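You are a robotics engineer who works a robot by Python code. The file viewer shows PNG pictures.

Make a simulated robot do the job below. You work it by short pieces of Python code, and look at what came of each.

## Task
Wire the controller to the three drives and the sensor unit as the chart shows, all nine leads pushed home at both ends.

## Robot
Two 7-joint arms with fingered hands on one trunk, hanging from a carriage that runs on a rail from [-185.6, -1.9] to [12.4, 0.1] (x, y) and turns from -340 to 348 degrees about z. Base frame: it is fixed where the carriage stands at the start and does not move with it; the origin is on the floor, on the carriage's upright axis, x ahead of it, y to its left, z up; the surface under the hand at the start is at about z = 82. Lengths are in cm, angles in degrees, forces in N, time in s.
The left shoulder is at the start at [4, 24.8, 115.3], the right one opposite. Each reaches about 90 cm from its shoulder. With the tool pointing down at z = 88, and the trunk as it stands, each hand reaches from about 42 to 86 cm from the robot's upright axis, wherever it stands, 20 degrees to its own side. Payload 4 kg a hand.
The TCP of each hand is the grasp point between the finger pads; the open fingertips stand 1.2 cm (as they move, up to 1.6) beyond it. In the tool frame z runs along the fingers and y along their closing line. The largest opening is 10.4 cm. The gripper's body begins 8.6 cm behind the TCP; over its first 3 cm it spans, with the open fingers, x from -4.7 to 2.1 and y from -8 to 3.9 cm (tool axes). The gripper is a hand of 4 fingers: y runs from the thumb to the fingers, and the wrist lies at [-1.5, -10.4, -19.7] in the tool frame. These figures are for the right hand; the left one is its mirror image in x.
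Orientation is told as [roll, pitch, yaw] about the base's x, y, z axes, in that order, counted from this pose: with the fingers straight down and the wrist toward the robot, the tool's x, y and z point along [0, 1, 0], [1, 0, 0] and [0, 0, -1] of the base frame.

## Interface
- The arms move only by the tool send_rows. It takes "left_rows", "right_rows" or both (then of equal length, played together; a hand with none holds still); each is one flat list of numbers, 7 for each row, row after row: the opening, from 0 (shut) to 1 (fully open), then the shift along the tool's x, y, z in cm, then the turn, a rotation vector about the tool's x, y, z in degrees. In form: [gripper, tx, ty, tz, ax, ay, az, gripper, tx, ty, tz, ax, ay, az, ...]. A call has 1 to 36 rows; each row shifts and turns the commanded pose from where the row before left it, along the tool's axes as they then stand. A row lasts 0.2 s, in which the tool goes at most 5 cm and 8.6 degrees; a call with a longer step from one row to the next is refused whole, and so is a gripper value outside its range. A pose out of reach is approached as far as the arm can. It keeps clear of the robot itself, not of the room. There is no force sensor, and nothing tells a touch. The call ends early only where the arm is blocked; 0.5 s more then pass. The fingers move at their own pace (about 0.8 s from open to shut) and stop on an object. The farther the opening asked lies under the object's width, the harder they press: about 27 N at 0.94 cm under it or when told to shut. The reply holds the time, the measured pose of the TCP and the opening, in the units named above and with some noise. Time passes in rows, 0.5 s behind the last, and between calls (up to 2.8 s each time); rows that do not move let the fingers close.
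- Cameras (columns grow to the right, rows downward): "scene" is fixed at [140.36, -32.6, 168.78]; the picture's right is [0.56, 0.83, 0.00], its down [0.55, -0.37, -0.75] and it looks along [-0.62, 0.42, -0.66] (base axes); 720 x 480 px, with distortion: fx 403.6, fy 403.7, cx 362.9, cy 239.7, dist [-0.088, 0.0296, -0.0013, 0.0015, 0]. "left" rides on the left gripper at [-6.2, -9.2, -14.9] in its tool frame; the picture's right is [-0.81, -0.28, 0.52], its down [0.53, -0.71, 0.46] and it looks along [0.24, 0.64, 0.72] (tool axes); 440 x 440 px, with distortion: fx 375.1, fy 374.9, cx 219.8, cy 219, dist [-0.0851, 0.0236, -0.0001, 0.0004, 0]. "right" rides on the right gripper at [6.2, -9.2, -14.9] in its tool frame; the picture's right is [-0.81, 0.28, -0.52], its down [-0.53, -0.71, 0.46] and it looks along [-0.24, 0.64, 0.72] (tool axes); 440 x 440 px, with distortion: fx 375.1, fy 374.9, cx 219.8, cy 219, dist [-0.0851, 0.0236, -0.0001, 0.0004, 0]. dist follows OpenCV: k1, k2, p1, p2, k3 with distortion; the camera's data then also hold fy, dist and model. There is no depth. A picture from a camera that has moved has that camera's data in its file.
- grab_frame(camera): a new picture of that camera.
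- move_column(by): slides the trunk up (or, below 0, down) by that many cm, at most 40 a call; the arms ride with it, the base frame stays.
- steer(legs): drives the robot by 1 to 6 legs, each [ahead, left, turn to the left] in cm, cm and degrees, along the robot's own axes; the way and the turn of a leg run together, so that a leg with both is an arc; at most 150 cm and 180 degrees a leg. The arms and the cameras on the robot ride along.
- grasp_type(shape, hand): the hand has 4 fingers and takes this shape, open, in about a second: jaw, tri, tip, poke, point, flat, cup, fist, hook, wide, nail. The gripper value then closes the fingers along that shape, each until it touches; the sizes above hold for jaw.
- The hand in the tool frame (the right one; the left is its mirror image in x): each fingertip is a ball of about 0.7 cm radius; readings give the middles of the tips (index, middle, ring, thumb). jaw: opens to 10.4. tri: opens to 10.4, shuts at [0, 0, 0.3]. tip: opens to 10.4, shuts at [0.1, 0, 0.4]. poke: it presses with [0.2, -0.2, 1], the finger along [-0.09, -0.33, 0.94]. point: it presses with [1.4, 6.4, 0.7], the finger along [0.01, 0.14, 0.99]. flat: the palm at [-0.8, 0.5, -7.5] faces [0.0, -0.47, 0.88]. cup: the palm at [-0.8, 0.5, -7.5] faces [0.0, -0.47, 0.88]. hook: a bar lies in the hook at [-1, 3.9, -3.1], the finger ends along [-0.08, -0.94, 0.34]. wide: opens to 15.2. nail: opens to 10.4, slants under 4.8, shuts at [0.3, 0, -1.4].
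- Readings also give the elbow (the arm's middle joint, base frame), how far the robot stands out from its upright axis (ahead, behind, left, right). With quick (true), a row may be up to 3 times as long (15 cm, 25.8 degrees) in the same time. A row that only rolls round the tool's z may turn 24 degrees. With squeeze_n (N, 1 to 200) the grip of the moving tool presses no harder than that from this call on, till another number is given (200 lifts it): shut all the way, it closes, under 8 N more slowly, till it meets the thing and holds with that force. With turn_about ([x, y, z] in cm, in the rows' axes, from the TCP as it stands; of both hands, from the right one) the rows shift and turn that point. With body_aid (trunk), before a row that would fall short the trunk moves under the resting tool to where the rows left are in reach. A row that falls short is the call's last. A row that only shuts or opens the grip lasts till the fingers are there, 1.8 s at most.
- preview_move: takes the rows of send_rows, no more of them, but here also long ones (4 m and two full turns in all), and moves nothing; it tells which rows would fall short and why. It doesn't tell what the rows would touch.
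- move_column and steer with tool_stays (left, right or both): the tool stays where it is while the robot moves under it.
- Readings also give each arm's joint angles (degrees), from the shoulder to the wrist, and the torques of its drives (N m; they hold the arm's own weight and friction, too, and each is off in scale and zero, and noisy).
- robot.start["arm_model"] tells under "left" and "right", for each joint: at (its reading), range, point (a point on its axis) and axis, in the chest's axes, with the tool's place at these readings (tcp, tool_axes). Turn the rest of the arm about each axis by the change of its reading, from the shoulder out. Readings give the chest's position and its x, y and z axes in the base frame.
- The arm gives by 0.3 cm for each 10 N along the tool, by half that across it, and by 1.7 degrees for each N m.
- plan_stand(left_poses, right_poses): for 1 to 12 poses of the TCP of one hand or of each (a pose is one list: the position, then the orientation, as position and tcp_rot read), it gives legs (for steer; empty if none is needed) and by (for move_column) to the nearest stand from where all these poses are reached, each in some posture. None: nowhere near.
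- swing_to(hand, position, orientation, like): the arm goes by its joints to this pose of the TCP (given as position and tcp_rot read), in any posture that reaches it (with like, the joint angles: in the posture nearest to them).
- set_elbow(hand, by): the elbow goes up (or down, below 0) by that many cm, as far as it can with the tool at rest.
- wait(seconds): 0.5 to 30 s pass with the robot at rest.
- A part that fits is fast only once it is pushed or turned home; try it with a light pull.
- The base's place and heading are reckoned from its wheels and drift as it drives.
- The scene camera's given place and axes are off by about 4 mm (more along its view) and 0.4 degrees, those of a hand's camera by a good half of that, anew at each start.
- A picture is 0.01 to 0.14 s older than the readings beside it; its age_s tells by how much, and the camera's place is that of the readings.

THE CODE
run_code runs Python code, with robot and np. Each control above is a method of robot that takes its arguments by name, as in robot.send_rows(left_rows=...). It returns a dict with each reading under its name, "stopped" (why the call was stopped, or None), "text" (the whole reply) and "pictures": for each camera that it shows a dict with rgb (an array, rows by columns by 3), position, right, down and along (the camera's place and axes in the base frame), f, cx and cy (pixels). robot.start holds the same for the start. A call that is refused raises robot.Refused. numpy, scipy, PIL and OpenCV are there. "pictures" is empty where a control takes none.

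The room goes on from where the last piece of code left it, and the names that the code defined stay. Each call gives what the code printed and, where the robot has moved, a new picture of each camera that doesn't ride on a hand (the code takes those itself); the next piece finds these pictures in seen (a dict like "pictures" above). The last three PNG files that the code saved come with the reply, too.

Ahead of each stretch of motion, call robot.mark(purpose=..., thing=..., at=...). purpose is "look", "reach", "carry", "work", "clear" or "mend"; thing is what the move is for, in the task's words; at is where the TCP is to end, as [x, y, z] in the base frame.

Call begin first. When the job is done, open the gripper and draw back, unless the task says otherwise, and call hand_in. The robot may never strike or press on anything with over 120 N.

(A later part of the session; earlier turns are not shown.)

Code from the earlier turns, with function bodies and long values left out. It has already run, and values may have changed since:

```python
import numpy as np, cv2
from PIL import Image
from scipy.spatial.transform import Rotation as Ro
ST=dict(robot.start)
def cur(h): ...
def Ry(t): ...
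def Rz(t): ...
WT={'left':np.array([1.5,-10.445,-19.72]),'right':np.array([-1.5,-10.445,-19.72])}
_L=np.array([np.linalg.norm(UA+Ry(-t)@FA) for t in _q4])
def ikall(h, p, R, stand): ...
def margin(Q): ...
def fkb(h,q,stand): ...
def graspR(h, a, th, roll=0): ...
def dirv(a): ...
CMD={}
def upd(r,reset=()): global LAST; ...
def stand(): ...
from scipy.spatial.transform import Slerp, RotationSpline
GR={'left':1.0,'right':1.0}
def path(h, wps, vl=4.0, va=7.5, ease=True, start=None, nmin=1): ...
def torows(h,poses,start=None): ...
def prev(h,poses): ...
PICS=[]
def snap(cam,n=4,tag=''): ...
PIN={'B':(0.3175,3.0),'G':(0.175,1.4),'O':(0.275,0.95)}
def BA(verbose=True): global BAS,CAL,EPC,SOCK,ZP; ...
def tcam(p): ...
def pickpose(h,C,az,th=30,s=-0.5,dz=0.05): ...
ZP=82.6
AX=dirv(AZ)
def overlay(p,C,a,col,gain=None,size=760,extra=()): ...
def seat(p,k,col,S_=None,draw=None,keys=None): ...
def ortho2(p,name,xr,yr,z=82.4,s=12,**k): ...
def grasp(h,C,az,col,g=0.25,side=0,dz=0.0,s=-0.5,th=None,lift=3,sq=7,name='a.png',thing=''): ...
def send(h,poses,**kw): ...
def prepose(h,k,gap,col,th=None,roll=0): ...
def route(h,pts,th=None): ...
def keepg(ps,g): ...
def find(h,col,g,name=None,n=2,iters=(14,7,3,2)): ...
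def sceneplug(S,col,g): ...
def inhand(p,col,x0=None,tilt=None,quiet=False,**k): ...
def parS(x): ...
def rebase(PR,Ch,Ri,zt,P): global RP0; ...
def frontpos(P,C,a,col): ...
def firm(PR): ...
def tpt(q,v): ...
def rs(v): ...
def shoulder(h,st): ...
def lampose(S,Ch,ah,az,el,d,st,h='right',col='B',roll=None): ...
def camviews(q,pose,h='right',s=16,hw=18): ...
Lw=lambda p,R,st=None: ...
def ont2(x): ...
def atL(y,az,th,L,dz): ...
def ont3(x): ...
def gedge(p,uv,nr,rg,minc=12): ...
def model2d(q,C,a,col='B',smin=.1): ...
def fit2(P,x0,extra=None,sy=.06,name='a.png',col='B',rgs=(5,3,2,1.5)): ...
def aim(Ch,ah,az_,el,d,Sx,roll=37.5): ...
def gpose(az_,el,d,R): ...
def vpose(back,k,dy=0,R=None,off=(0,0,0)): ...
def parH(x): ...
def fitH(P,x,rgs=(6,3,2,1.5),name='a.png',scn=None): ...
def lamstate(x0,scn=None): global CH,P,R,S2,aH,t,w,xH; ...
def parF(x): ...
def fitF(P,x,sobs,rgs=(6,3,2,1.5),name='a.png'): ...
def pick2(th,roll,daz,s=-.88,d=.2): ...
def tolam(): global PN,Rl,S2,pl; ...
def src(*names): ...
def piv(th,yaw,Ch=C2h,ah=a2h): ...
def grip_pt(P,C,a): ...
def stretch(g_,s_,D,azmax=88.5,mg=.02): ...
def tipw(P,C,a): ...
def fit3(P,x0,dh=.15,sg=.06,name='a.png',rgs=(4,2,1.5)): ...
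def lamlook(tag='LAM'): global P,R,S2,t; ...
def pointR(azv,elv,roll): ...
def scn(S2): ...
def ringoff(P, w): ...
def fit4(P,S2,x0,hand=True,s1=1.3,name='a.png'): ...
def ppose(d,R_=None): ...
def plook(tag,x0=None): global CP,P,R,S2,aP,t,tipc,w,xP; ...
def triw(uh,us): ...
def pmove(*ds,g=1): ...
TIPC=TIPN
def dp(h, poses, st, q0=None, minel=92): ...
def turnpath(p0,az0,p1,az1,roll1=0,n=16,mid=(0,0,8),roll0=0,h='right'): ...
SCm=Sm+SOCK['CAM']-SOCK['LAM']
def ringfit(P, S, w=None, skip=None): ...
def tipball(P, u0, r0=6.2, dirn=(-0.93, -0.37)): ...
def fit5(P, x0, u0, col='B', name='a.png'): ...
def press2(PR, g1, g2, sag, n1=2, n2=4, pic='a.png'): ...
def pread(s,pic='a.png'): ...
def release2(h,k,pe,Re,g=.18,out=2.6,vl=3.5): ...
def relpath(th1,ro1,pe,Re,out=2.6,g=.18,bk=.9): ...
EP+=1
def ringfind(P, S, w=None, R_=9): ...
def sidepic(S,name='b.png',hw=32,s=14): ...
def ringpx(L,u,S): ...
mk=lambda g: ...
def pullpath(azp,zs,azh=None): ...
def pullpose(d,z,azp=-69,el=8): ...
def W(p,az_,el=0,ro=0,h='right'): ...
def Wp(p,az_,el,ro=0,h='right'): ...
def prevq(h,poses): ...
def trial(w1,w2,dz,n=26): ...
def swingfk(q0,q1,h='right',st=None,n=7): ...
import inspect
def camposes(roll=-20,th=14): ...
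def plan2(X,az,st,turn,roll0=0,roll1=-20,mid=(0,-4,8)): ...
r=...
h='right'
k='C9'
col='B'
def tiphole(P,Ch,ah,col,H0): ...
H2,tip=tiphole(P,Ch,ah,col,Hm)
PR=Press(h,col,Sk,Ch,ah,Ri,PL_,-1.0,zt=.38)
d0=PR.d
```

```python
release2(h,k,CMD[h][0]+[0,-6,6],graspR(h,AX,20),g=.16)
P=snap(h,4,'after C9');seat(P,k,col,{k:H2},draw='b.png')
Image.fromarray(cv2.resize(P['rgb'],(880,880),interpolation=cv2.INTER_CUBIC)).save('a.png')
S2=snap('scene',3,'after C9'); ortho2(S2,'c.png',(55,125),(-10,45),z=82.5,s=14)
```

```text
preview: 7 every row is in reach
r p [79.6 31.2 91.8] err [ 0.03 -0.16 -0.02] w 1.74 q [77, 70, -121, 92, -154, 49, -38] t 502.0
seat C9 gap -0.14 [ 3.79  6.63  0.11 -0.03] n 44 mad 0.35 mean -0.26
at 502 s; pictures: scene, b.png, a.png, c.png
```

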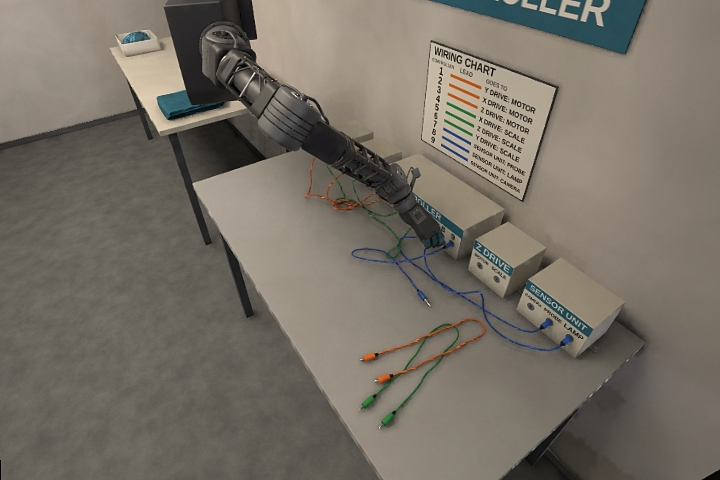

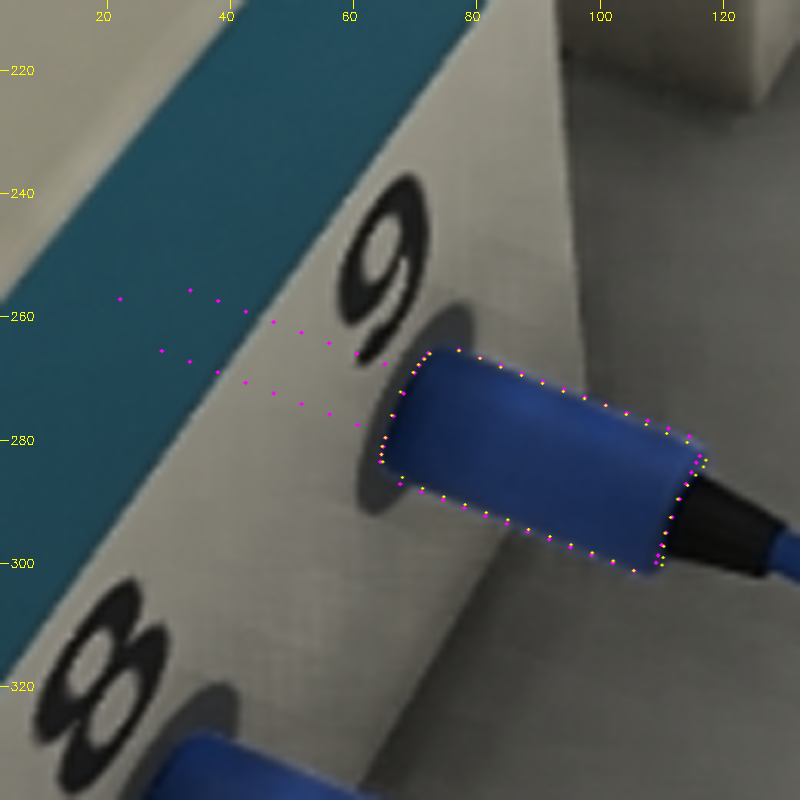

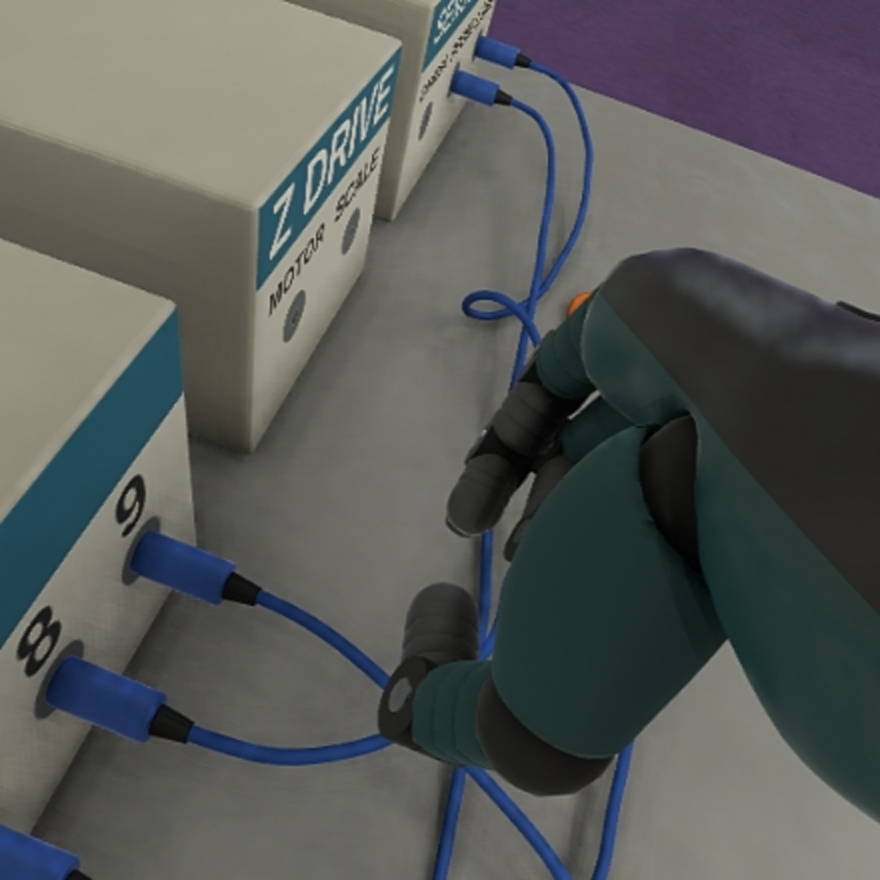

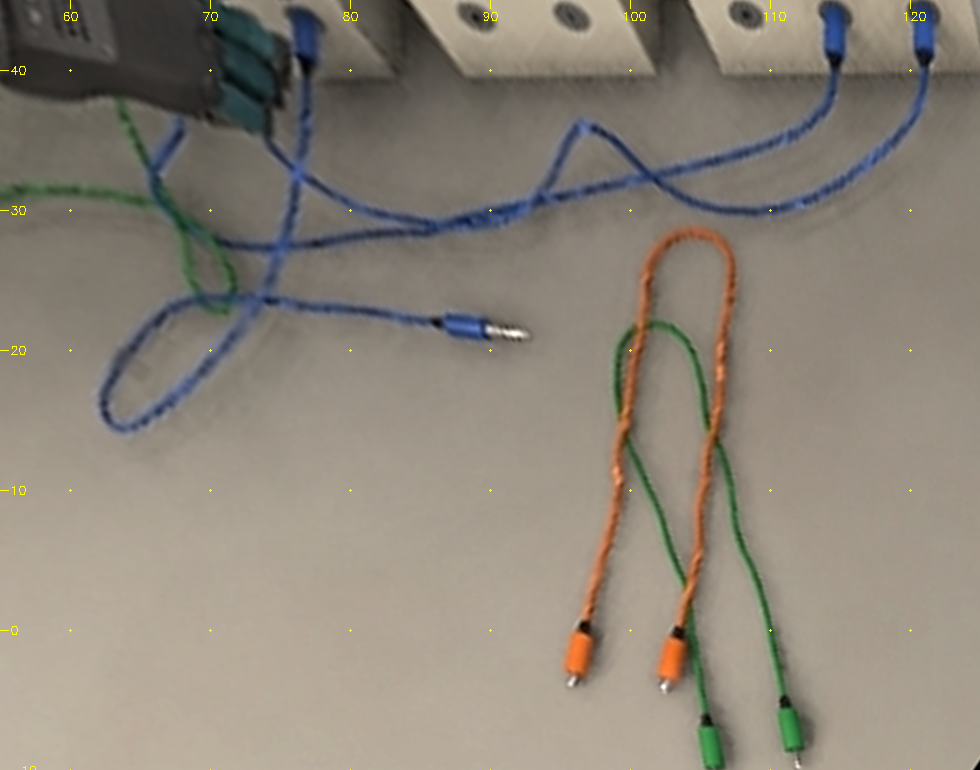

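```python
import io,contextlib
def plan3(h,X,az,k,col,st,az1,roll0=0,roll1=0,mid=(0,-4,8),via=None,q0=None,minel=90):
    TC=TIPC*([1,1,1] if h=='right' else [-1,1,1])
    R0=graspR(h,dirv(az),14,roll0);p0=np.array([X[0],X[1],ZP])-.6*dirv(az)-R0@TC
    pe,Re=prepose(h,k,3.5,col,14,roll=roll1)
    ps=[(p0+[0,0,3],R0),(p0,R0)]+turnpath(p0+[0,0,3],az,pe,az1,roll1,n=12,mid=mid,roll0=roll0,h=h)+[(pe+AX*(4.3+PIN[col][1]),Re)]
    with contextlib.redirect_stdout(io.StringIO()): return dp(h,ps,st,minel=minel,q0=q0)
def fmt(r): return (round(r[1]),round(r[0][:,8].min()),np.round(r[0][1,:7]).astype(int).tolist(),np.round(r[0][-1,:7]).astype(int).tolist()) if r is not None else None
print(_L[0])
for hd in (80,87,95,103):
    for z in (106,112,118,124):
        st=(12.1,.1,hd,z)
        print(hd,z,'CAM',fmt(plan3('right',(88,21.7),-7,'CAM','B',st,90.55,0,-20,mid=(0,-2,4))),'\n       OC1',fmt(plan3('right',(96.3,-1.6),-100,'C3','O',st,90.55,15,4,mid=(-10,-10,8))))
```

```text
67.88594263322419
80 106 CAM (33, 26, [75, 3, 82, 78, -112, -87, 101], [62, 37, 48, 38, -38, -43, 27]) 
       OC1 None
80 112 CAM (34, 26, [67, 4, 83, 75, -104, -87, 105], [56, 39, 42, 31, -34, -37, 36]) 
       OC1 None
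80 118 CAM None 
       OC1 (50059, -6, [37, 80, -75, 19, -58, 96, 28], [69, 70, -89, 127, -139, 96, -36])
80 124 CAM None 
       OC1 None
87 106 CAM (29, 33, [79, 10, 90, 83, -118, -80, 99], [58, 39, 61, 46, -38, -44, 17]) 
       OC1 None
87 112 CAM (29, 33, [72, 10, 92, 80, -110, -80, 102], [47, 42, 55, 41, -30, -40, 27]) 
       OC1 None
87 118 CAM (31, 29, [64, 11, 93, 75, -104, -79, 107], [43, 45, 49, 31, -29, -32, 37]) 
       OC1 None
87 124 CAM None 
       OC1 None
95 106 CAM (26, 38, [81, 19, 94, 86, -119, -75, 96], [62, 44, 80, 51, -43, -41, 2]) 
       OC1 None
95 112 CAM (26, 42, [76, 20, 100, 83, -116, -72, 100], [42, 45, 73, 47, -29, -40, 16]) 
       OC1 None
95 118 CAM (27, 37, [68, 20, 103, 79, -110, -72, 104], [36, 46, 73, 39, -29, -33, 22]) 
       OC1 None
95 124 CAM (34, 16, [59, 20, 105, 72, -104, -72, 109], [31, 54, 57, 18, -29, -22, 45]) 
       OC1 None
103 106 CAM (25, 40, [80, 30, 96, 88, -117, -73, 92], [58, 52, 90, 53, -41, -41, -5]) 
       OC1 None
103 112 CAM (25, 44, [74, 30, 103, 85, -114, -70, 96], [34, 51, 88, 49, -27, -41, 8]) 
       OC1 None
103 118 CAM (27, 39, [61, 29, 106, 80, -103, -73, 99], [24, 51, 87, 41, -23, -34, 16]) 
       OC1 None
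103 124 CAM (30, 21, [52, 28, 109, 73, -97, -73, 104], [14, 56, 76, 23, -19, -23, 35]) 
       OC1 None
at 502 s; pictures: none, as the robot has not moved
```

```python
for p in PICS:
    if p['tag'] in('near PRO','near LAM'): print(p['tag'],np.round(p['stand'],1),np.round(p['q']))
X=sceneplug(S2,'B',[88,21.7])
robot.mark(purpose='reach',thing='free plug of blue lead 9',at=[88,21.7,82])
r=robot.steer(legs=[[0,0,25]],tool_stays='both');print(r['stopped']);upd(r,['left','right']);EP+=1
r=robot.move_column(by=-24,tool_stays='both');print(r['stopped']);upd(r,['left','right'])
print(stand(),ST['right_joint angles'],ST['right_elbow'],ST['right_position'],ST['left_position'],ST['left_elbow'],ST['left_joint angles'])
```

```text
near LAM [12.   0.2 98.7 99.9] [ 17.  67.  78.  27.  52.  -8. -39.]
Traceback (most recent call last):
  File "code293", line 2, in <module>
    if p['tag'] in('near PRO','near LAM'): print(p['tag'],np.round(p['stand'],1),np.round(p['q']))
                                                                                          ~^^^^^
KeyError: 'q'
at 502 s; pictures: none, as the robot has not moved
```

```python
for p in PICS:
    if p['tag'] in('near PRO',) and 'q' in p: print(p['tag'],np.round(p['stand'],1),np.round(p['q']))
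X=sceneplug(S2,'B',[88,21.7])
robot.mark(purpose='reach',thing='free plug of blue lead 9',at=[88,21.7,82])
r=robot.steer(legs=[[0,0,25]],tool_stays='both');print(r['stopped']);upd(r,['left','right']);EP+=1
r=robot.move_column(by=-24,tool_stays='both');print(r['stopped']);upd(r,['left','right'])
print(stand(),ST['right_joint angles'],ST['right_elbow'],ST['right_position'],ST['left_position'],ST['left_elbow'],ST['left_joint angles'])
```

```text
near PRO [ 11.9   0.2  98.7 107.6] [ 104.   67.  133.   43. -154.   21.   24.]
scene [88.22 21.68 82.56]
None
None
(12.07, 0.07, np.float64(87.8394606476708), 119.54) [73.6, 117.3, -95.5, 120.5, -138.9, 58.7, -61.6] [66.75, -9.73, 123.03] [79.37, 31.39, 91.83] [-5.82, 39.34, 88.78] [-44.57, 7.59, 113.99] [-19.6, 82.8, -16.4, 126.1, -12.4, 22.9, 48.3]
at 508 s; pictures: scene
```

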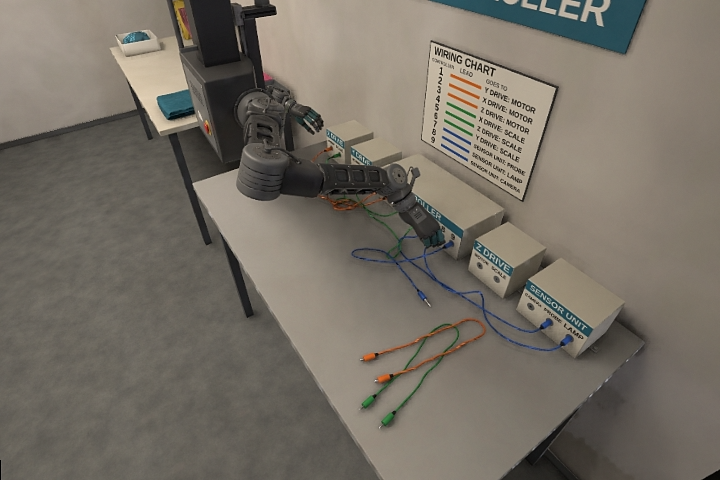

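```python
print(r['text'][:500])
col='B';k='CAM';az=-7
pp,Rg=pickpose(h,[X[0],X[1],ZP],az,th=14,s=-.6,dz=0)
pe,Re=prepose(h,k,3.5,col,14,roll=-20)
print('L',Lw(pe+AX*7.7,Re),[ (hd,z,round(Lw(pe+AX*7.7,Re,(12.1,.1,hd,z)),1)) for hd in (88,95,102) for z in (119.5,114,108)])
ps=path(h,route(h,[((84,25,92),45)])+[(pp+[0,0,3],Rg,None)])
tp=turnpath(pp+[0,0,3],az,pe,90.55,-20,n=8,mid=(0,-2,4))
print(prevq(h,keepg(ps,.23)+[(pp,Rg,.2)]+[(p,R,0) for p,R in tp]+[(pe+AX*7.7,Re,0)]))
```

```text
time: 508.4
left_position: [-5.82, 39.34, 88.78]
left_tcp_rot: [20.6, -34.8, 6.0]
left_gripper_width: 4.09
left_shape: jaw
left_fingertips: [[-0.64, 2.83, 0.38], [1.12, 2.79, 0.38], [2.73, 2.78, -0.07], [0.08, -2.79, 0.31]]
left_joint angles: [-19.6, 82.8, -16.4, 126.1, -12.4, 22.9, 48.3]
left_joint torques: [5.63, 8.79, 6.16, 2.93, 0.45, 0.41, -0.07]
left_elbow: [-44.57, 7.59, 113.99]
left hand out of reach, approached as far as the arm can: row 1
right_position: [79.37, 31.39, 91.83]
right_tcp
L 67.31754102357334 [(88, 119.5, np.float64(67.2)), (88, 114, np.float64(65.9)), (88, 108, np.float64(64.9)), (95, 119.5, np.float64(66.4)), (95, 114, np.float64(65.0)), (95, 108, np.float64(64.0)), (102, 119.5, np.float64(66.1)), (102, 114, np.float64(64.7)), (102, 108, np.float64(63.7))]
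ok
at 508 s; pictures: scene
```

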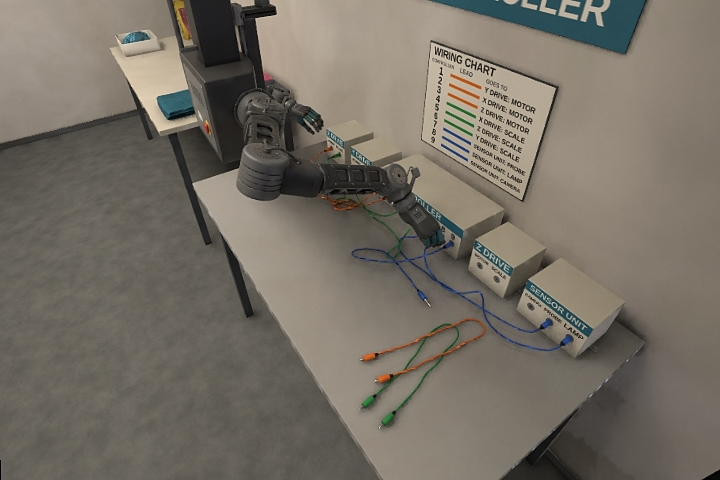

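```python
for hd in (-50,-65,-80,-95):
    for z in (108,116,124):
        st=(12.1,.1,hd,z)
        print(hd,z)
        for nm,X_,az_,k_,c_,r1 in (('OC1>ZM',(96.3,-1.6),-100,'ZM','O',-22),('OC2>C3',(102.9,-1.8),-103,'C3','O',-4),('GC1>ZS',(105.7,-8.3),-80,'ZS','G',-33),('GC2>C5',(111.5,-6.8),-78,'C5','G',-4)):
            a=plan3('left',X_,az_,k_,c_,st,90.55,0,r1,mid=(-6,-4,8));b=plan3('left',X_,az_,k_,c_,st,-269.45,0,r1,mid=(-6,-4,8))
            print('   ',nm,'ccw',fmt(a)[:2] if a else None,'cw',fmt(b) if b else None)
```

```text
-50 108
    OC1>ZM ccw (40, 24) cw (49, 14, [106, 6, 119, 84, 114, 49, 117], [115, 47, 113, 49, 30, 80, -23])
    OC2>C3 ccw (105, 6) cw (50, 12, [93, 14, 109, 61, 116, 56, 132], [145, 22, 99, 127, 4, 47, -34])
    GC1>ZS ccw (44, 17) cw None
    GC2>C5 ccw None cw None
-50 116
    OC1>ZM ccw (39, 30) cw (46, 17, [92, 6, 118, 79, 127, 51, 116], [94, 46, 113, 46, 51, 80, -27])
    OC2>C3 ccw (90, 7) cw (48, 15, [83, 17, 111, 54, 124, 52, 131], [133, 32, 108, 125, 16, 39, -38])
    GC1>ZS ccw (45, 13) cw None
    GC2>C5 ccw None cw None
-50 124
    OC1>ZM ccw (49, 17) cw (46, 18, [81, 9, 120, 70, 136, 48, 115], [71, 47, 113, 36, 72, 82, -24])
    OC2>C3 ccw (85, 5) cw (49, 21, [72, 21, 113, 41, 130, 45, 133], [91, 25, 122, 118, 65, 52, -69])
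    GC1>ZS ccw None cw None
    GC2>C5 ccw None cw None
-65 108
    OC1>ZM ccw (43, 27) cw (44, 17, [106, 22, 111, 92, 119, 57, 109], [136, 64, 93, 50, 25, 77, -28])
    OC2>C3 ccw (10113, 2) cw (49, 13, [96, 30, 108, 71, 119, 60, 121], [147, 39, 76, 124, 13, 45, -51])
    GC1>ZS ccw (36, 26) cw None
    GC2>C5 ccw (42, 21) cw (153, 21, [35, 56, 17, 45, 20, -63, 37], [138, 42, 83, 110, 20, 57, -49])
-65 116
    OC1>ZM ccw (42, 24) cw (40, 23, [91, 23, 116, 87, 132, 59, 109], [128, 70, 107, 47, 22, 71, -24])
    OC2>C3 ccw (125, 2) cw (46, 16, [84, 32, 114, 66, 128, 57, 119], [144, 50, 85, 121, 19, 36, -50])
    GC1>ZS ccw (35, 30) cw None
    GC2>C5 ccw (45, 20) cw (77, 6, [64, 72, -88, 35, 83, -35, 55], [41, 141, -111, 107, 119, -70, -165])
-65 124
    OC1>ZM ccw (42, 27) cw (36, 30, [20, 96, -71, 78, 53, -8, 90], [-21, 95, -71, 38, -15, 68, -9])
    OC2>C3 ccw (72, 7) cw (46, 23, [71, 34, 120, 55, 136, 52, 120], [135, 61, 98, 115, 25, 31, -48])
    GC1>ZS ccw None cw None
    GC2>C5 ccw None cw None
-80 108
    OC1>ZM ccw (48, 21) cw (62, 9, [119, 44, 102, 93, 114, 57, 100], [149, 89, 35, 38, 67, 91, -40])
    OC2>C3 ccw (20085, 1) cw (50, 18, [117, 53, 104, 73, 107, 55, 110], [136, 66, 61, 116, 43, 55, -81])
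    GC1>ZS ccw None cw None
    GC2>C5 ccw (38, 20) cw (66, 11, [100, 53, 111, 53, 94, 38, 160], [130, 67, 68, 102, 41, 65, -70])
-80 116
    OC1>ZM ccw (43, 25) cw (45, 16, [131, 56, 111, 88, 113, 42, 86], [121, 93, 80, 34, 55, 81, -34])
    OC2>C3 ccw (20078, 1) cw (46, 21, [125, 64, 116, 68, 99, 41, 101], [127, 73, 78, 113, 51, 49, -79])
    GC1>ZS ccw None cw None
    GC2>C5 ccw (40, 21) cw (60, 13, [88, 58, 127, 45, 92, 31, 159], [129, 72, 78, 100, 42, 57, -65])
-80 124
    OC1>ZM ccw None cw None
    OC2>C3 ccw (77, 6) cw (42, 26, [-18, 98, -70, 57, 72, 23, 100], [-35, 100, -108, 107, 45, 39, -69])
    GC1>ZS ccw None cw None
    GC2>C5 ccw (44, 24) cw (69, 24, [0, 76, -31, 26, 98, -26, 42], [-19, 102, -118, 94, 29, 46, -50])
-95 108
    OC1>ZM ccw None cw None
    OC2>C3 ccw (75, 6) cw (89, 4, [127, 74, 83, 67, 112, 63, 111], [129, 98, 52, 103, 64, 72, -93])
    GC1>ZS ccw None cw None
    GC2>C5 ccw (38, 24) cw (124, 5, [-36, 105, -96, 49, 77, 33, 156], [-44, 82, -138, 89, 62, 81, -82])
-95 116
    OC1>ZM ccw None cw None
    OC2>C3 ccw (78, 6) cw (65, 8, [128, 81, 93, 61, 110, 54, 105], [136, 100, 56, 100, 66, 64, -88])
    GC1>ZS ccw None cw None
    GC2>C5 ccw (48, 23) cw (96, 5, [123, 85, 111, 40, 74, 27, 156], [127, 99, 64, 87, 59, 70, -74])
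-95 124
    OC1>ZM ccw None cw None
    OC2>C3 ccw (68, 10) cw (10087, -31, [-13, 87, -116, 50, 106, 46, 103], [-31, 74, -131, 94, 71, 60, -83])
    GC1>ZS ccw None cw None
    GC2>C5 ccw None cw None
at 508 s; pictures: none, as the robot has not moved
```

```python
st=stand();Rb=Rz(st[2]);c0=np.array([st[0],st[1],st[3]])
RN=np.array([[0,1,0],[1,0,0],[0,0,-1.]]).T
out=[]
for pr in [(43,8,-4),(43,0,-4),(42,-5,-4),(44,5,-8),(44,10,2),(40,0,0)]:
  for yaw in (0,-30,-60):
    for pit in (0,-25):
        R=Rb@Rz(yaw)@Ry(pit)@RN;p=c0+Rb@np.array(pr,float)
        r_=ikall('left',p,R,st)
        if r_ is None: continue
        Q,E=r_;m=margin(Q).max(0);rad=np.hypot(E[:,0]-st[0],E[:,1]-st[1]);ez=E[:,2]-st[3]
        ok=(m>12)&(ez>-10)&(rad<50)
        if ok.any():
            j=np.argmax(np.where(ok,m,-9));i=margin(Q)[:,j].argmax();out.append((round(m[j]),pr,yaw,pit,round(rad[j]),round(ez[j]),np.round(Q[i,j]).astype(int).tolist()))
for o in sorted(out,reverse=True)[:14]: print(o)
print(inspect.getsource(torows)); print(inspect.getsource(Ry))
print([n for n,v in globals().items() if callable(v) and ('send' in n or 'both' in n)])
```

```text
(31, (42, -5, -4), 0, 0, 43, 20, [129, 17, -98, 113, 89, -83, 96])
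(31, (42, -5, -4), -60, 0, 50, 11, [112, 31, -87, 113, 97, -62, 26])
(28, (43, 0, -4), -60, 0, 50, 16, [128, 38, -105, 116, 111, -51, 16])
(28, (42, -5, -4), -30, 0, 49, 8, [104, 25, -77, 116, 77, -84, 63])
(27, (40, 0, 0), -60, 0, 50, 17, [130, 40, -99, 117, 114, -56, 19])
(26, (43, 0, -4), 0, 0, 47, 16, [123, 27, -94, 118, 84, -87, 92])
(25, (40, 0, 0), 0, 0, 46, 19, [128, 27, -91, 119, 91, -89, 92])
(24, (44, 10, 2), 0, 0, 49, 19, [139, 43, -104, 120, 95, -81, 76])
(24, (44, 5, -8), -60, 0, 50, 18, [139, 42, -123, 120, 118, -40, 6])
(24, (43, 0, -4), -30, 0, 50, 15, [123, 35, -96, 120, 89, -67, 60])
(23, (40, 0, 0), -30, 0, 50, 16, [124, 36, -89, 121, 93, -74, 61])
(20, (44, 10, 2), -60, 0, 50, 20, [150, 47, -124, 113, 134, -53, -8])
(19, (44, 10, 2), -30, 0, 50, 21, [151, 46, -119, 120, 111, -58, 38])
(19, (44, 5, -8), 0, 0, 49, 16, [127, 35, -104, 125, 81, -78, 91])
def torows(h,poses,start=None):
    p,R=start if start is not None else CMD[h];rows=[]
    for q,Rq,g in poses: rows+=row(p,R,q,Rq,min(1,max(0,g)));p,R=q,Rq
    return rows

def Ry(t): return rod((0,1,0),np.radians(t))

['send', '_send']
at 508 s; pictures: none, as the robot has not moved
```

```python
def resample(ps,n,start):
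    # stretch a pose list to n rows
    L=[start]+list(ps);T=np.arange(len(L));t=np.linspace(0,len(ps),n+1)[1:]
    P_=np.array([l[0] for l in L]);sl=Slerp(T,Ro.from_matrix(np.array([l[1] for l in L])));G=[l[2] for l in L]
    return [(np.array([np.interp(x,T,P_[:,i]) for i in range(3)]),sl(x).as_matrix(),float(np.interp(x,T,G))) for x in t]
def both(pl,pr,dry=False,**kw):
    n=max(len(pl),len(pr));pl=resample(pl,n,(*CMD['left'],GR['left']));pr=resample(pr,n,(*CMD['right'],GR['right']))
    rows=dict(left_rows=torows('left',pl),right_rows=torows('right',pr))
    t=robot.preview_move(**rows)['text'];print(n,t[:400])
    if dry or 'fall short' in t: return
    r=robot.send_rows(**rows,**kw);upd(r);print('stopped',r['stopped'],[l for l in r['text'].split('\n') if 'reach' in l])
    for h_,p_ in (('left',pl),('right',pr)): CMD[h_]=(p_[-1][0],p_[-1][1]);GR[h_]=p_[-1][2];print(h_,'err',cur(h_)[0]-CMD[h_][0],ST[h_+'_joint angles'],ST[h_+'_elbow'])
    return r
RT=Rb@Rz(-30)@RN;pT=c0+Rb@np.array([42,-4,-3.]);print(pT)
pl=path('left',[(CMD['left'][0]+[-.5,-1,11],CMD['left'][1],.4),(pT,RT,.4)],vl=3)
pr=keepg(path(h,route(h,[((84,25,93),45)])+[(pp+[0,0,10.5],Rg,None)]),.23)
both(pl,pr,dry=True)
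```

```text
[ 17.65  41.89 116.54]
16 left hand would fall short: row 7, 8, 9, 10, 11, 12, 13, 14, 15, 16 (row 7: joint 4 at its end (1 is at the shoulder); short by 2.9 cm and 7.0 degrees; another posture of the arm reaches the last pose; with body_aid the robot looks for a place from which the rows are in reach)
left fingertips at the last pose, as now bent (base frame): [[19.7, 43.9, 116.1], [18.3, 44.8, 116.1], [16.9, 45.7, 116.5]
at 508 s; pictures: scene
```

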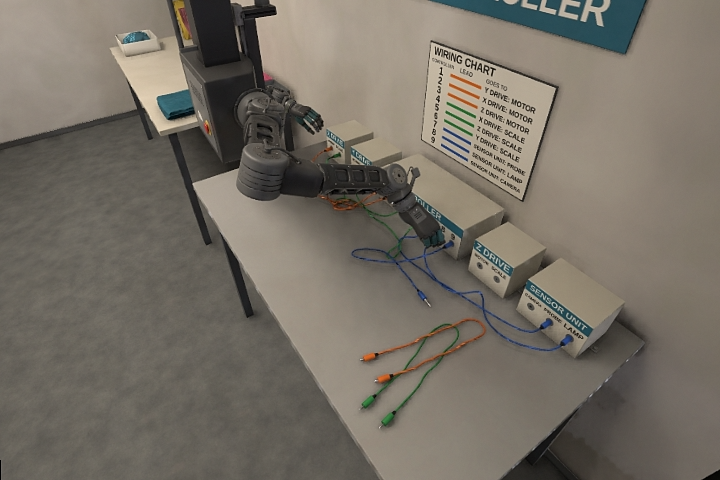

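```python
R0l=CMD['left'][1];sl=Slerp([0,1],Ro.from_matrix([R0l,RT]))
pl=path('left',[(np.array([-5,45,100.]),sl(.3).as_matrix(),.4),(np.array([6,47,110.]),sl(.7).as_matrix(),.4),(pT,RT,.4)],vl=3)
print([round(np.linalg.norm(p+R@WT['left']-shoulder('left',st))) for p,R,g in pl],_L[-1])
with contextlib.redirect_stdout(io.StringIO()): r_=dp('left',[(p,R) for p,R,g in pl],st,q0=np.array(ST['left_joint angles']),minel=95)
print(np.round(r_[0]).astype(int))
both(pl,pr,dry=True)
```

```text
[36, 35, 34, 33, 32, 32, 32, 32, 33, 34, 35, 36, 38, 39, 40, 41] 23.597349705372338
[[-22  83 -11 127 -17  21  56  90  17]
 [-40  95   8 129   8  17  42 100  15]
 [-30 102   1 131  21  13  38 105  13]
 [-25 108   0 132  34  11  35 110  12]
 [-21 120  -1 134  63  12  19 120  10]
 [ 20  77 -23 135  83 -37 -12  75   9]
 [ 32  70 -29 135  75 -48   0  70   9]
 [ 46  65 -39 135  70 -55  11  70   9]
 [ 56  59 -45 133  67 -63  19  70  11]
 [ 62  52 -48 131  65 -72  26  70  13]
 [ 72  47 -55 128  65 -76  34  75  16]
 [ 80  42 -60 126  67 -80  40  80  18]
 [ 86  37 -64 123  68 -83  47  85  21]
 [ 91  32 -66 121  70 -87  53  90  23]
 [ 96  27 -69 118  73 -89  58  95  26]
 [100  26 -72 117  76 -88  61 100  27]]
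16 left hand would fall short: row 11, 12, 13, 14, 15, 16 (row 11: joint 6, 7 at its end (1 is at the shoulder); short by 1.0 cm and 2.0 degrees; another posture of the arm reaches the last pose; with body_aid the robot looks for a place from which the rows are in reach)
left fingertips at the last pose, as now bent (base frame): [[19.7, 43.9, 116.1], [18.3, 44.8, 116.1], [16.9, 45.7, 116.5], [16.2,
at 508 s; pictures: scene
```

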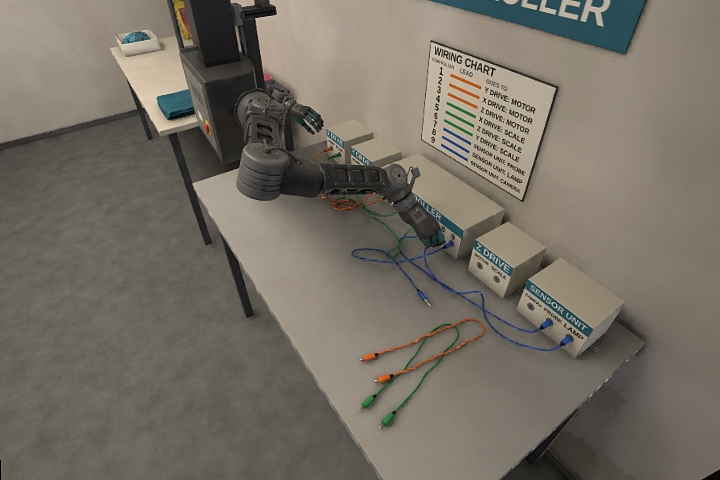

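```python
qc=np.array(ST['left_joint angles'])
for qT in ([85,15,-75,95,-12,20,48],[85,15,-75,95,40,-30,10],[80,20,-70,105,40,-40,10],[90,10,-80,90,70,-45,0],[75,15,-60,100,60,-50,10]):
    p,R,Pj=fkb('left',np.array(qT,float),st);cam=p+R@np.array([-6.2,-9.2,-14.9])
    rad=lambda v:np.hypot(v[0]-st[0],v[1]-st[1])
    print(qT,'tcp',p,'rad',round(rad(p)),'elbow rad %.0f z %.0f'%(rad(Pj[3]),Pj[3][2]-st[3]),'wrist rad %.0f z %.0f'%(rad(Pj[5]),Pj[5][2]-st[3]),'cam',round(rad(cam)),'z',R[:,2],'ang',np.degrees(Ro.from_matrix(R0l.T@R).magnitude()).round())
    sl=Slerp([0,1],Ro.from_matrix([R0l,R]))
    pl=path('left',[(np.array([-4,44,100.]),sl(.25).as_matrix(),.4),((np.array([-4,52,104.])+p)/2,sl(.65).as_matrix(),.4),(p,R,.4)],vl=3.5)
    print('   ',len(pl),prevq('left',pl))
```

```text
[85, 15, -75, 95, -12, 20, 48] tcp [ 38.58  43.23 126.61] rad 51 elbow rad 47 z -2 wrist rad 46 z 6 cam 43 z [ 0.93  0.32 -0.2 ] ang 57.0
    20 ok
[85, 15, -75, 95, 40, -30, 10] tcp [ 34.43  57.05 119.37] rad 61 elbow rad 47 z -2 wrist rad 46 z 6 cam 44 z [ 0.46  0.67 -0.59] ang 19.0
    18 ok
[80, 20, -70, 105, 40, -40, 10] tcp [ 30.44  54.52 117.92] rad 57 elbow rad 48 z -4 wrist rad 43 z 6 cam 40 z [ 0.4   0.65 -0.65] ang 17.0
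    17 ok
[90, 10, -80, 90, 70, -45, 0] tcp [ 34.99  52.23 111.21] rad 57 elbow rad 46 z 1 wrist rad 46 z 7 cam 42 z [ 0.25  0.38 -0.89] ang 17.0
    17 ok
[75, 15, -60, 100, 60, -50, 10] tcp [ 31.34  51.87 117.34] rad 55 elbow rad 47 z -7 wrist rad 45 z 9 cam 40 z [ 0.46  0.3  -0.84] ang 11.0
    17 ok
at 508 s; pictures: scene
```

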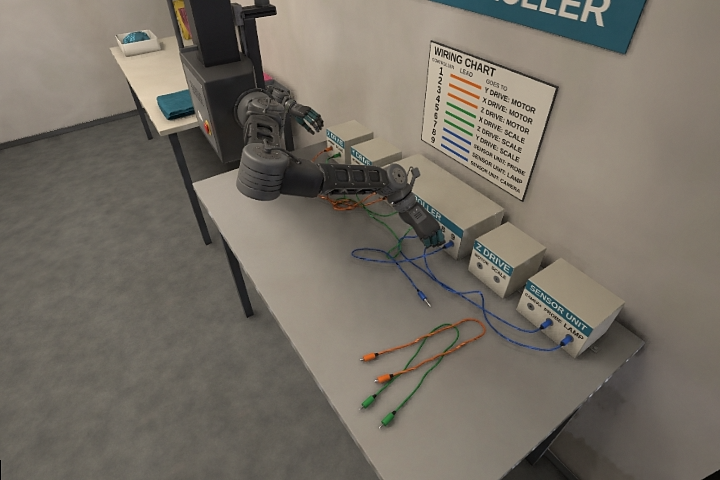

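```python
p,R,Pj=fkb('left',np.array([85,15,-75,95,-12,20,48.]),st);p=p+[-2,-.5,-5];sl=Slerp([0,1],Ro.from_matrix([R0l,R]))
pl=path('left',[(np.array([-4,44,101.]),sl(.25).as_matrix(),.4),(np.array([15,46,114.]),sl(.65).as_matrix(),.4),(p,R,.4)],vl=3.6)
robot.mark(purpose='reach',thing='free plug of blue lead 9',at=(pp+[0,0,3]).tolist())
r=both(pl,pr)
if r is not None and not r['stopped']:
    print(stand())
    if ST['left_elbow'][2]>106 and ST['right_elbow'][2]>104:
        r=robot.move_column(by=-7.5);upd(r,['left','right']);print(stand(),ST['right_position'],ST['left_position'],ST['left_elbow'],ST['right_elbow'],ST['stands out'])
        C_,az,n=find(h,col,[X[0],X[1],az],'b.png')
```

```text
18 every row is in reach
left fingertips at the last pose, as now bent (base frame): [[38.1, 40.4, 122.6], [38.0, 41.4, 123.9], [37.6, 42.2, 125.3], [35.9, 44.8, 119.9]]
right fingertips at the last pose, as now bent (base frame): [[87.5, 20.1, 93.0], [85.9, 22.3, 95.9], [84.1, 22.9, 96.4], [87.8, 23.3, 93.1]]
stopped None []
left err [ 0.16  0.04 -0.1 ] [60.8, 11.2, -56.4, 99.8, -58.6, 30.6, 75.9] [-15.23, 34.24, 105.14]
right err [-0.15  0.16 -0.15] [75.7, 96.5, -91.5, 81.7, -104.6, 109.2, -6.3] [69.58, 1.26, 119.64]
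(12.02, 0.08, np.float64(87.8451861117829), 119.26)
at 512 s; pictures: scene
```

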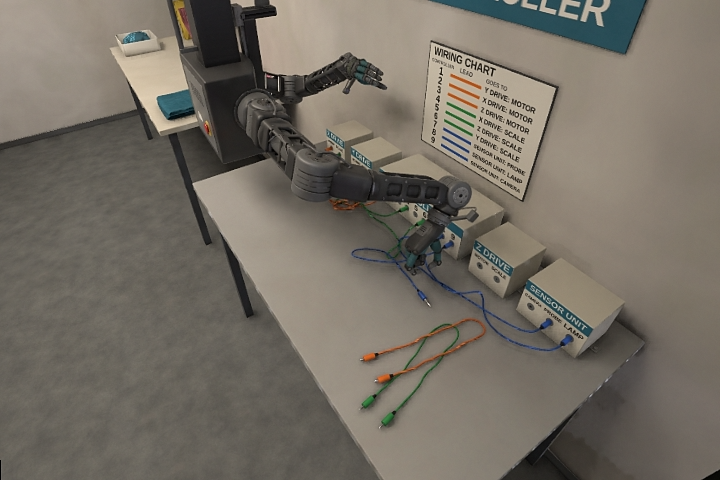

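```python
r=robot.move_column(by=-7.3);upd(r,['left','right']);print(stand(),ST['right_position'],ST['left_position'],ST['left_elbow'],ST['right_elbow'],ST['stands out'])
C_,az,n=find(h,col,[X[0],X[1],az],'b.png')
pp,Rg=pickpose(h,C_,az,th=14,s=-.65,dz=-.03)
tp=turnpath(pp+[0,0,3],az,pe,90.55,-20,n=8,mid=(0,-2,4))
print(prevq(h,[(pp,Rg,.2)]+[(p,R,0) for p,R in tp]+[(pe+AX*7.7,Re,0)]),Lw(pe+AX*7.7,Re))
```

```text
(12.11, 0.17, np.float64(87.8394606476708), 112.03) [87.78, 21.7, 84.36] [36.69, 42.56, 114.25] [-15.28, 34.17, 97.61] [69.68, 1.16, 111.77] [50.8, 9.4, 35.5, 79.5]
plug [88.11 21.66 -8.45] n 34 mad 0.14 mean -0.10
ok 65.45440489818638
at 514 s; pictures: scene, b.png
```

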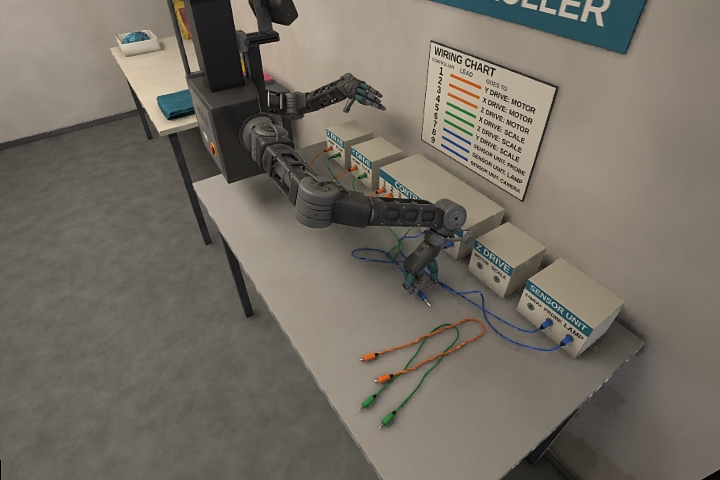

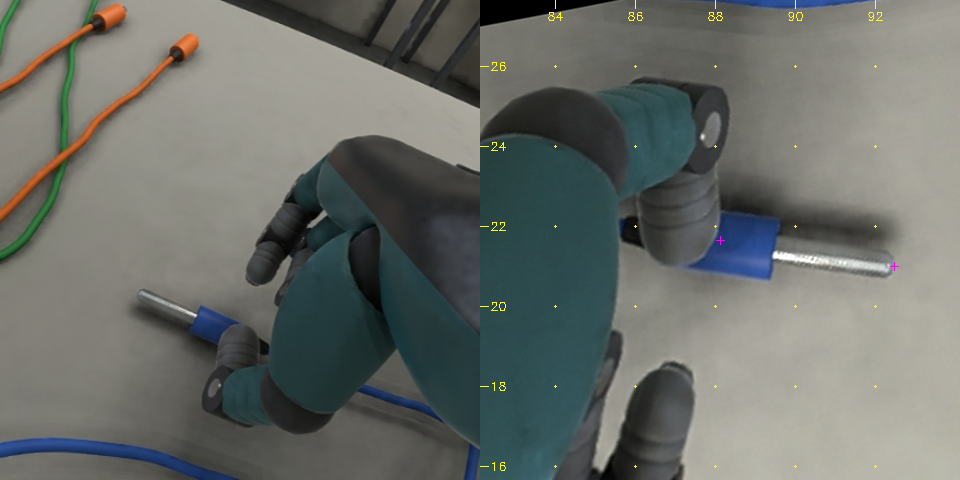

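```python
robot.mark(purpose='reach',thing='free plug of blue lead 9',at=pp.tolist())
xh,Ch,ah=grasp(h,C_,az,col,g=.23,dz=-.03,s=-.65,thing='free plug of blue lead 9 to sensor unit CAMERA')
try: x5,C5_,a5=fit5(PICS[-1],xh,(132,244),name='b.png')
except Exception as e: print(e)
```

```text
r p [87.7  21.63 81.3 ] err [ 0.1  -0.04  0.18] w 2.51 q [77, 94, -97, 79, -103, 106, -4] t 515.2
down [ 0.23  1.82 -1.36  0.18 -1.82 -1.49] [ 4.25  3.43  5.91 -1.29  0.05 -0.15 -0.15]
r p [87.74 21.62 81.34] err [ 0.14 -0.05  0.22] w 1.47 q [77, 94, -97, 79, -103, 106, -4] t 515.9
r p [87.62 21.74 84.08] err [ 0.02  0.07 -0.04] w 0.94 q [78, 96, -94, 81, -104, 110, -6] t 517.2
(raw face 3.7 rim 1) inhand [ 0.74 -0.03 -1.03 11.95 -0.2  -0.21  0.51] face 3.7 sd 0.2 n 66 rim 1 tip 1 mad 0.16 alts [(np.float64(3.7), np.float64(0.69))] pin [ 5.04 -0.05 -0.12] sep 2.48 d 0.33
fit5 [ 0.79  0.04 -0.91 15.26  0.96] +- [1.28 0.8 ] cost 63.7 ball [133.69 239.82] 5.35 20
at 517 s; pictures: scene, a.png, b.png
```

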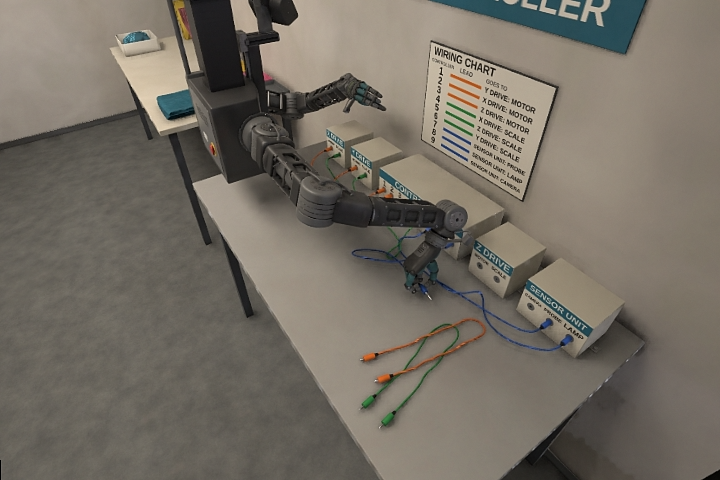

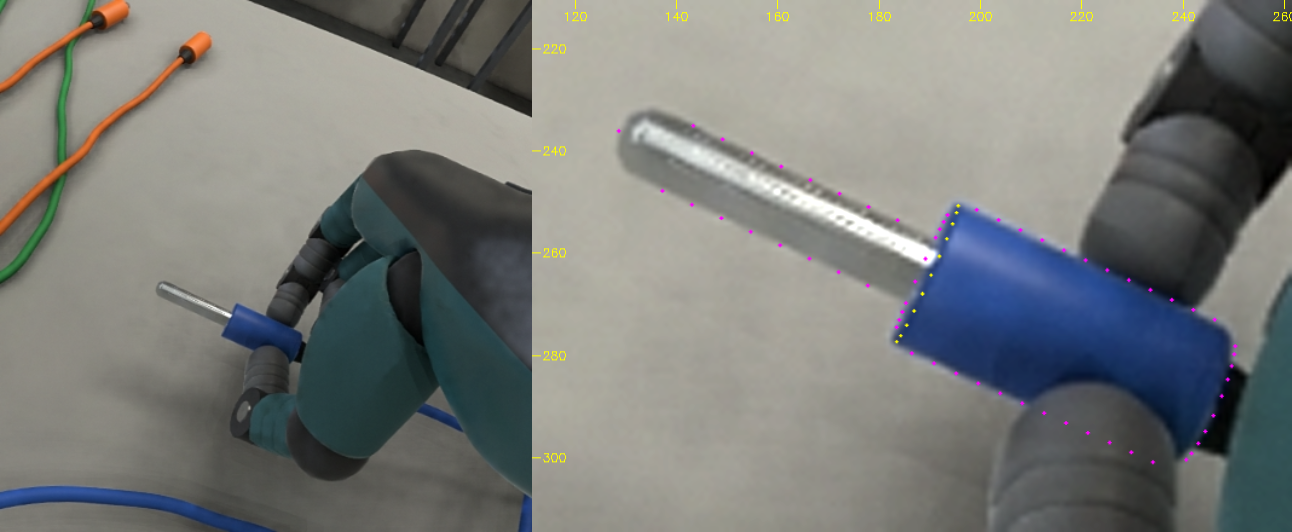

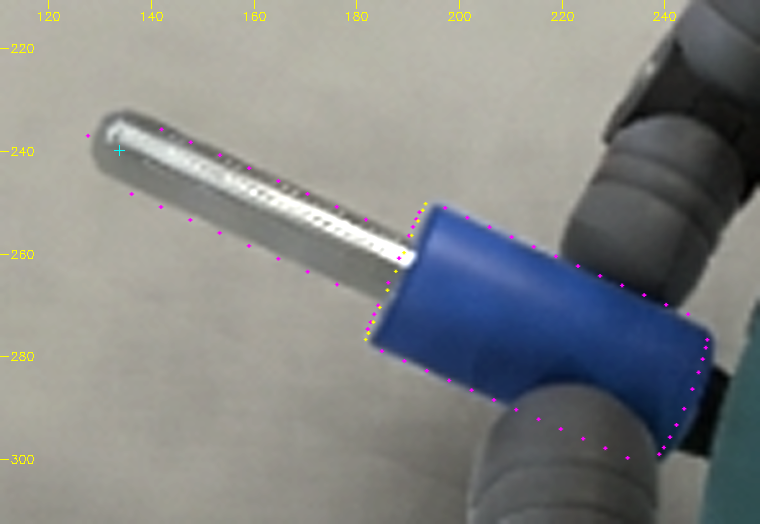

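```python
p0=CMD[h][0]
w=[(p0+[4,-.5,4],graspR(h,dirv(az+15),14,0),0),(np.array([100,23.5,91.]),graspR(h,dirv(50),14,-8),0),(pe+[-1,-3.5,2.2],graspR(h,dirv(85),14,-18),0),(pe,Re,0)]
ps=keepg(path(h,w,vl=3.0),0)
robot.mark(purpose='carry',thing='free plug of blue lead 9 to sensor unit CAMERA',at=pe.tolist())
if prev(h,ps+[(pe+AX*4,Re,0),(pe+AX*7.7,Re,0)]): send(h,ps,squeeze_n=10)
S=snap('scene',3,'pre CAM'); ortho2(S,'c.png',(55,125),(-10,45),z=82.5,s=14)
PL_=P=snap(h,6,'look CAM');xh,Ch,ah=inhand(P,col,xh);Hm,sd,n=ringfind(P,SOCK[k]+[0,-.2,.08]);print(Hm,Hm-SOCK[k],sd,n,SCm)
x5,C5_,a5=fit5(P,xh,(135,239),name=None)
Image.fromarray(np.hstack([cv2.resize(P['rgb'],(532,532)),cv2.resize(overlay(tcam(P),Ch,ah,col),(760,532))])).save('a.png')
```

```text
preview: 18 every row is in reach
r p [110.42  31.85  85.91] err [ 0.16 -0.02 -0.04] w 0.78 q [71, 94, -97, 56, -137, 33, -86] t 520.9
(raw face 3.7 rim 1) inhand [ 0.67  0.01 -0.89 13.08 -1.78 -0.35 -0.21] face 3.7 sd 0.2 n 46 rim 1 tip 1 mad 0.13 alts [(np.float64(3.7), np.float64(0.78))] pin [ 4.95 -0.13  0.11] sep 2.58 d 0.39
[109.66  40.02  86.84] [-0.19 -0.17  0.09] [0.03 0.01 0.03] 48 [109.58  40.16  86.92]
fit5 [ 0.72 -0.   -0.89 15.81  0.49] +- [0.56 0.36] cost 26.2 ball [134.32 242.47] 7.16 21
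at 521 s; pictures: scene, c.png, a.png
```

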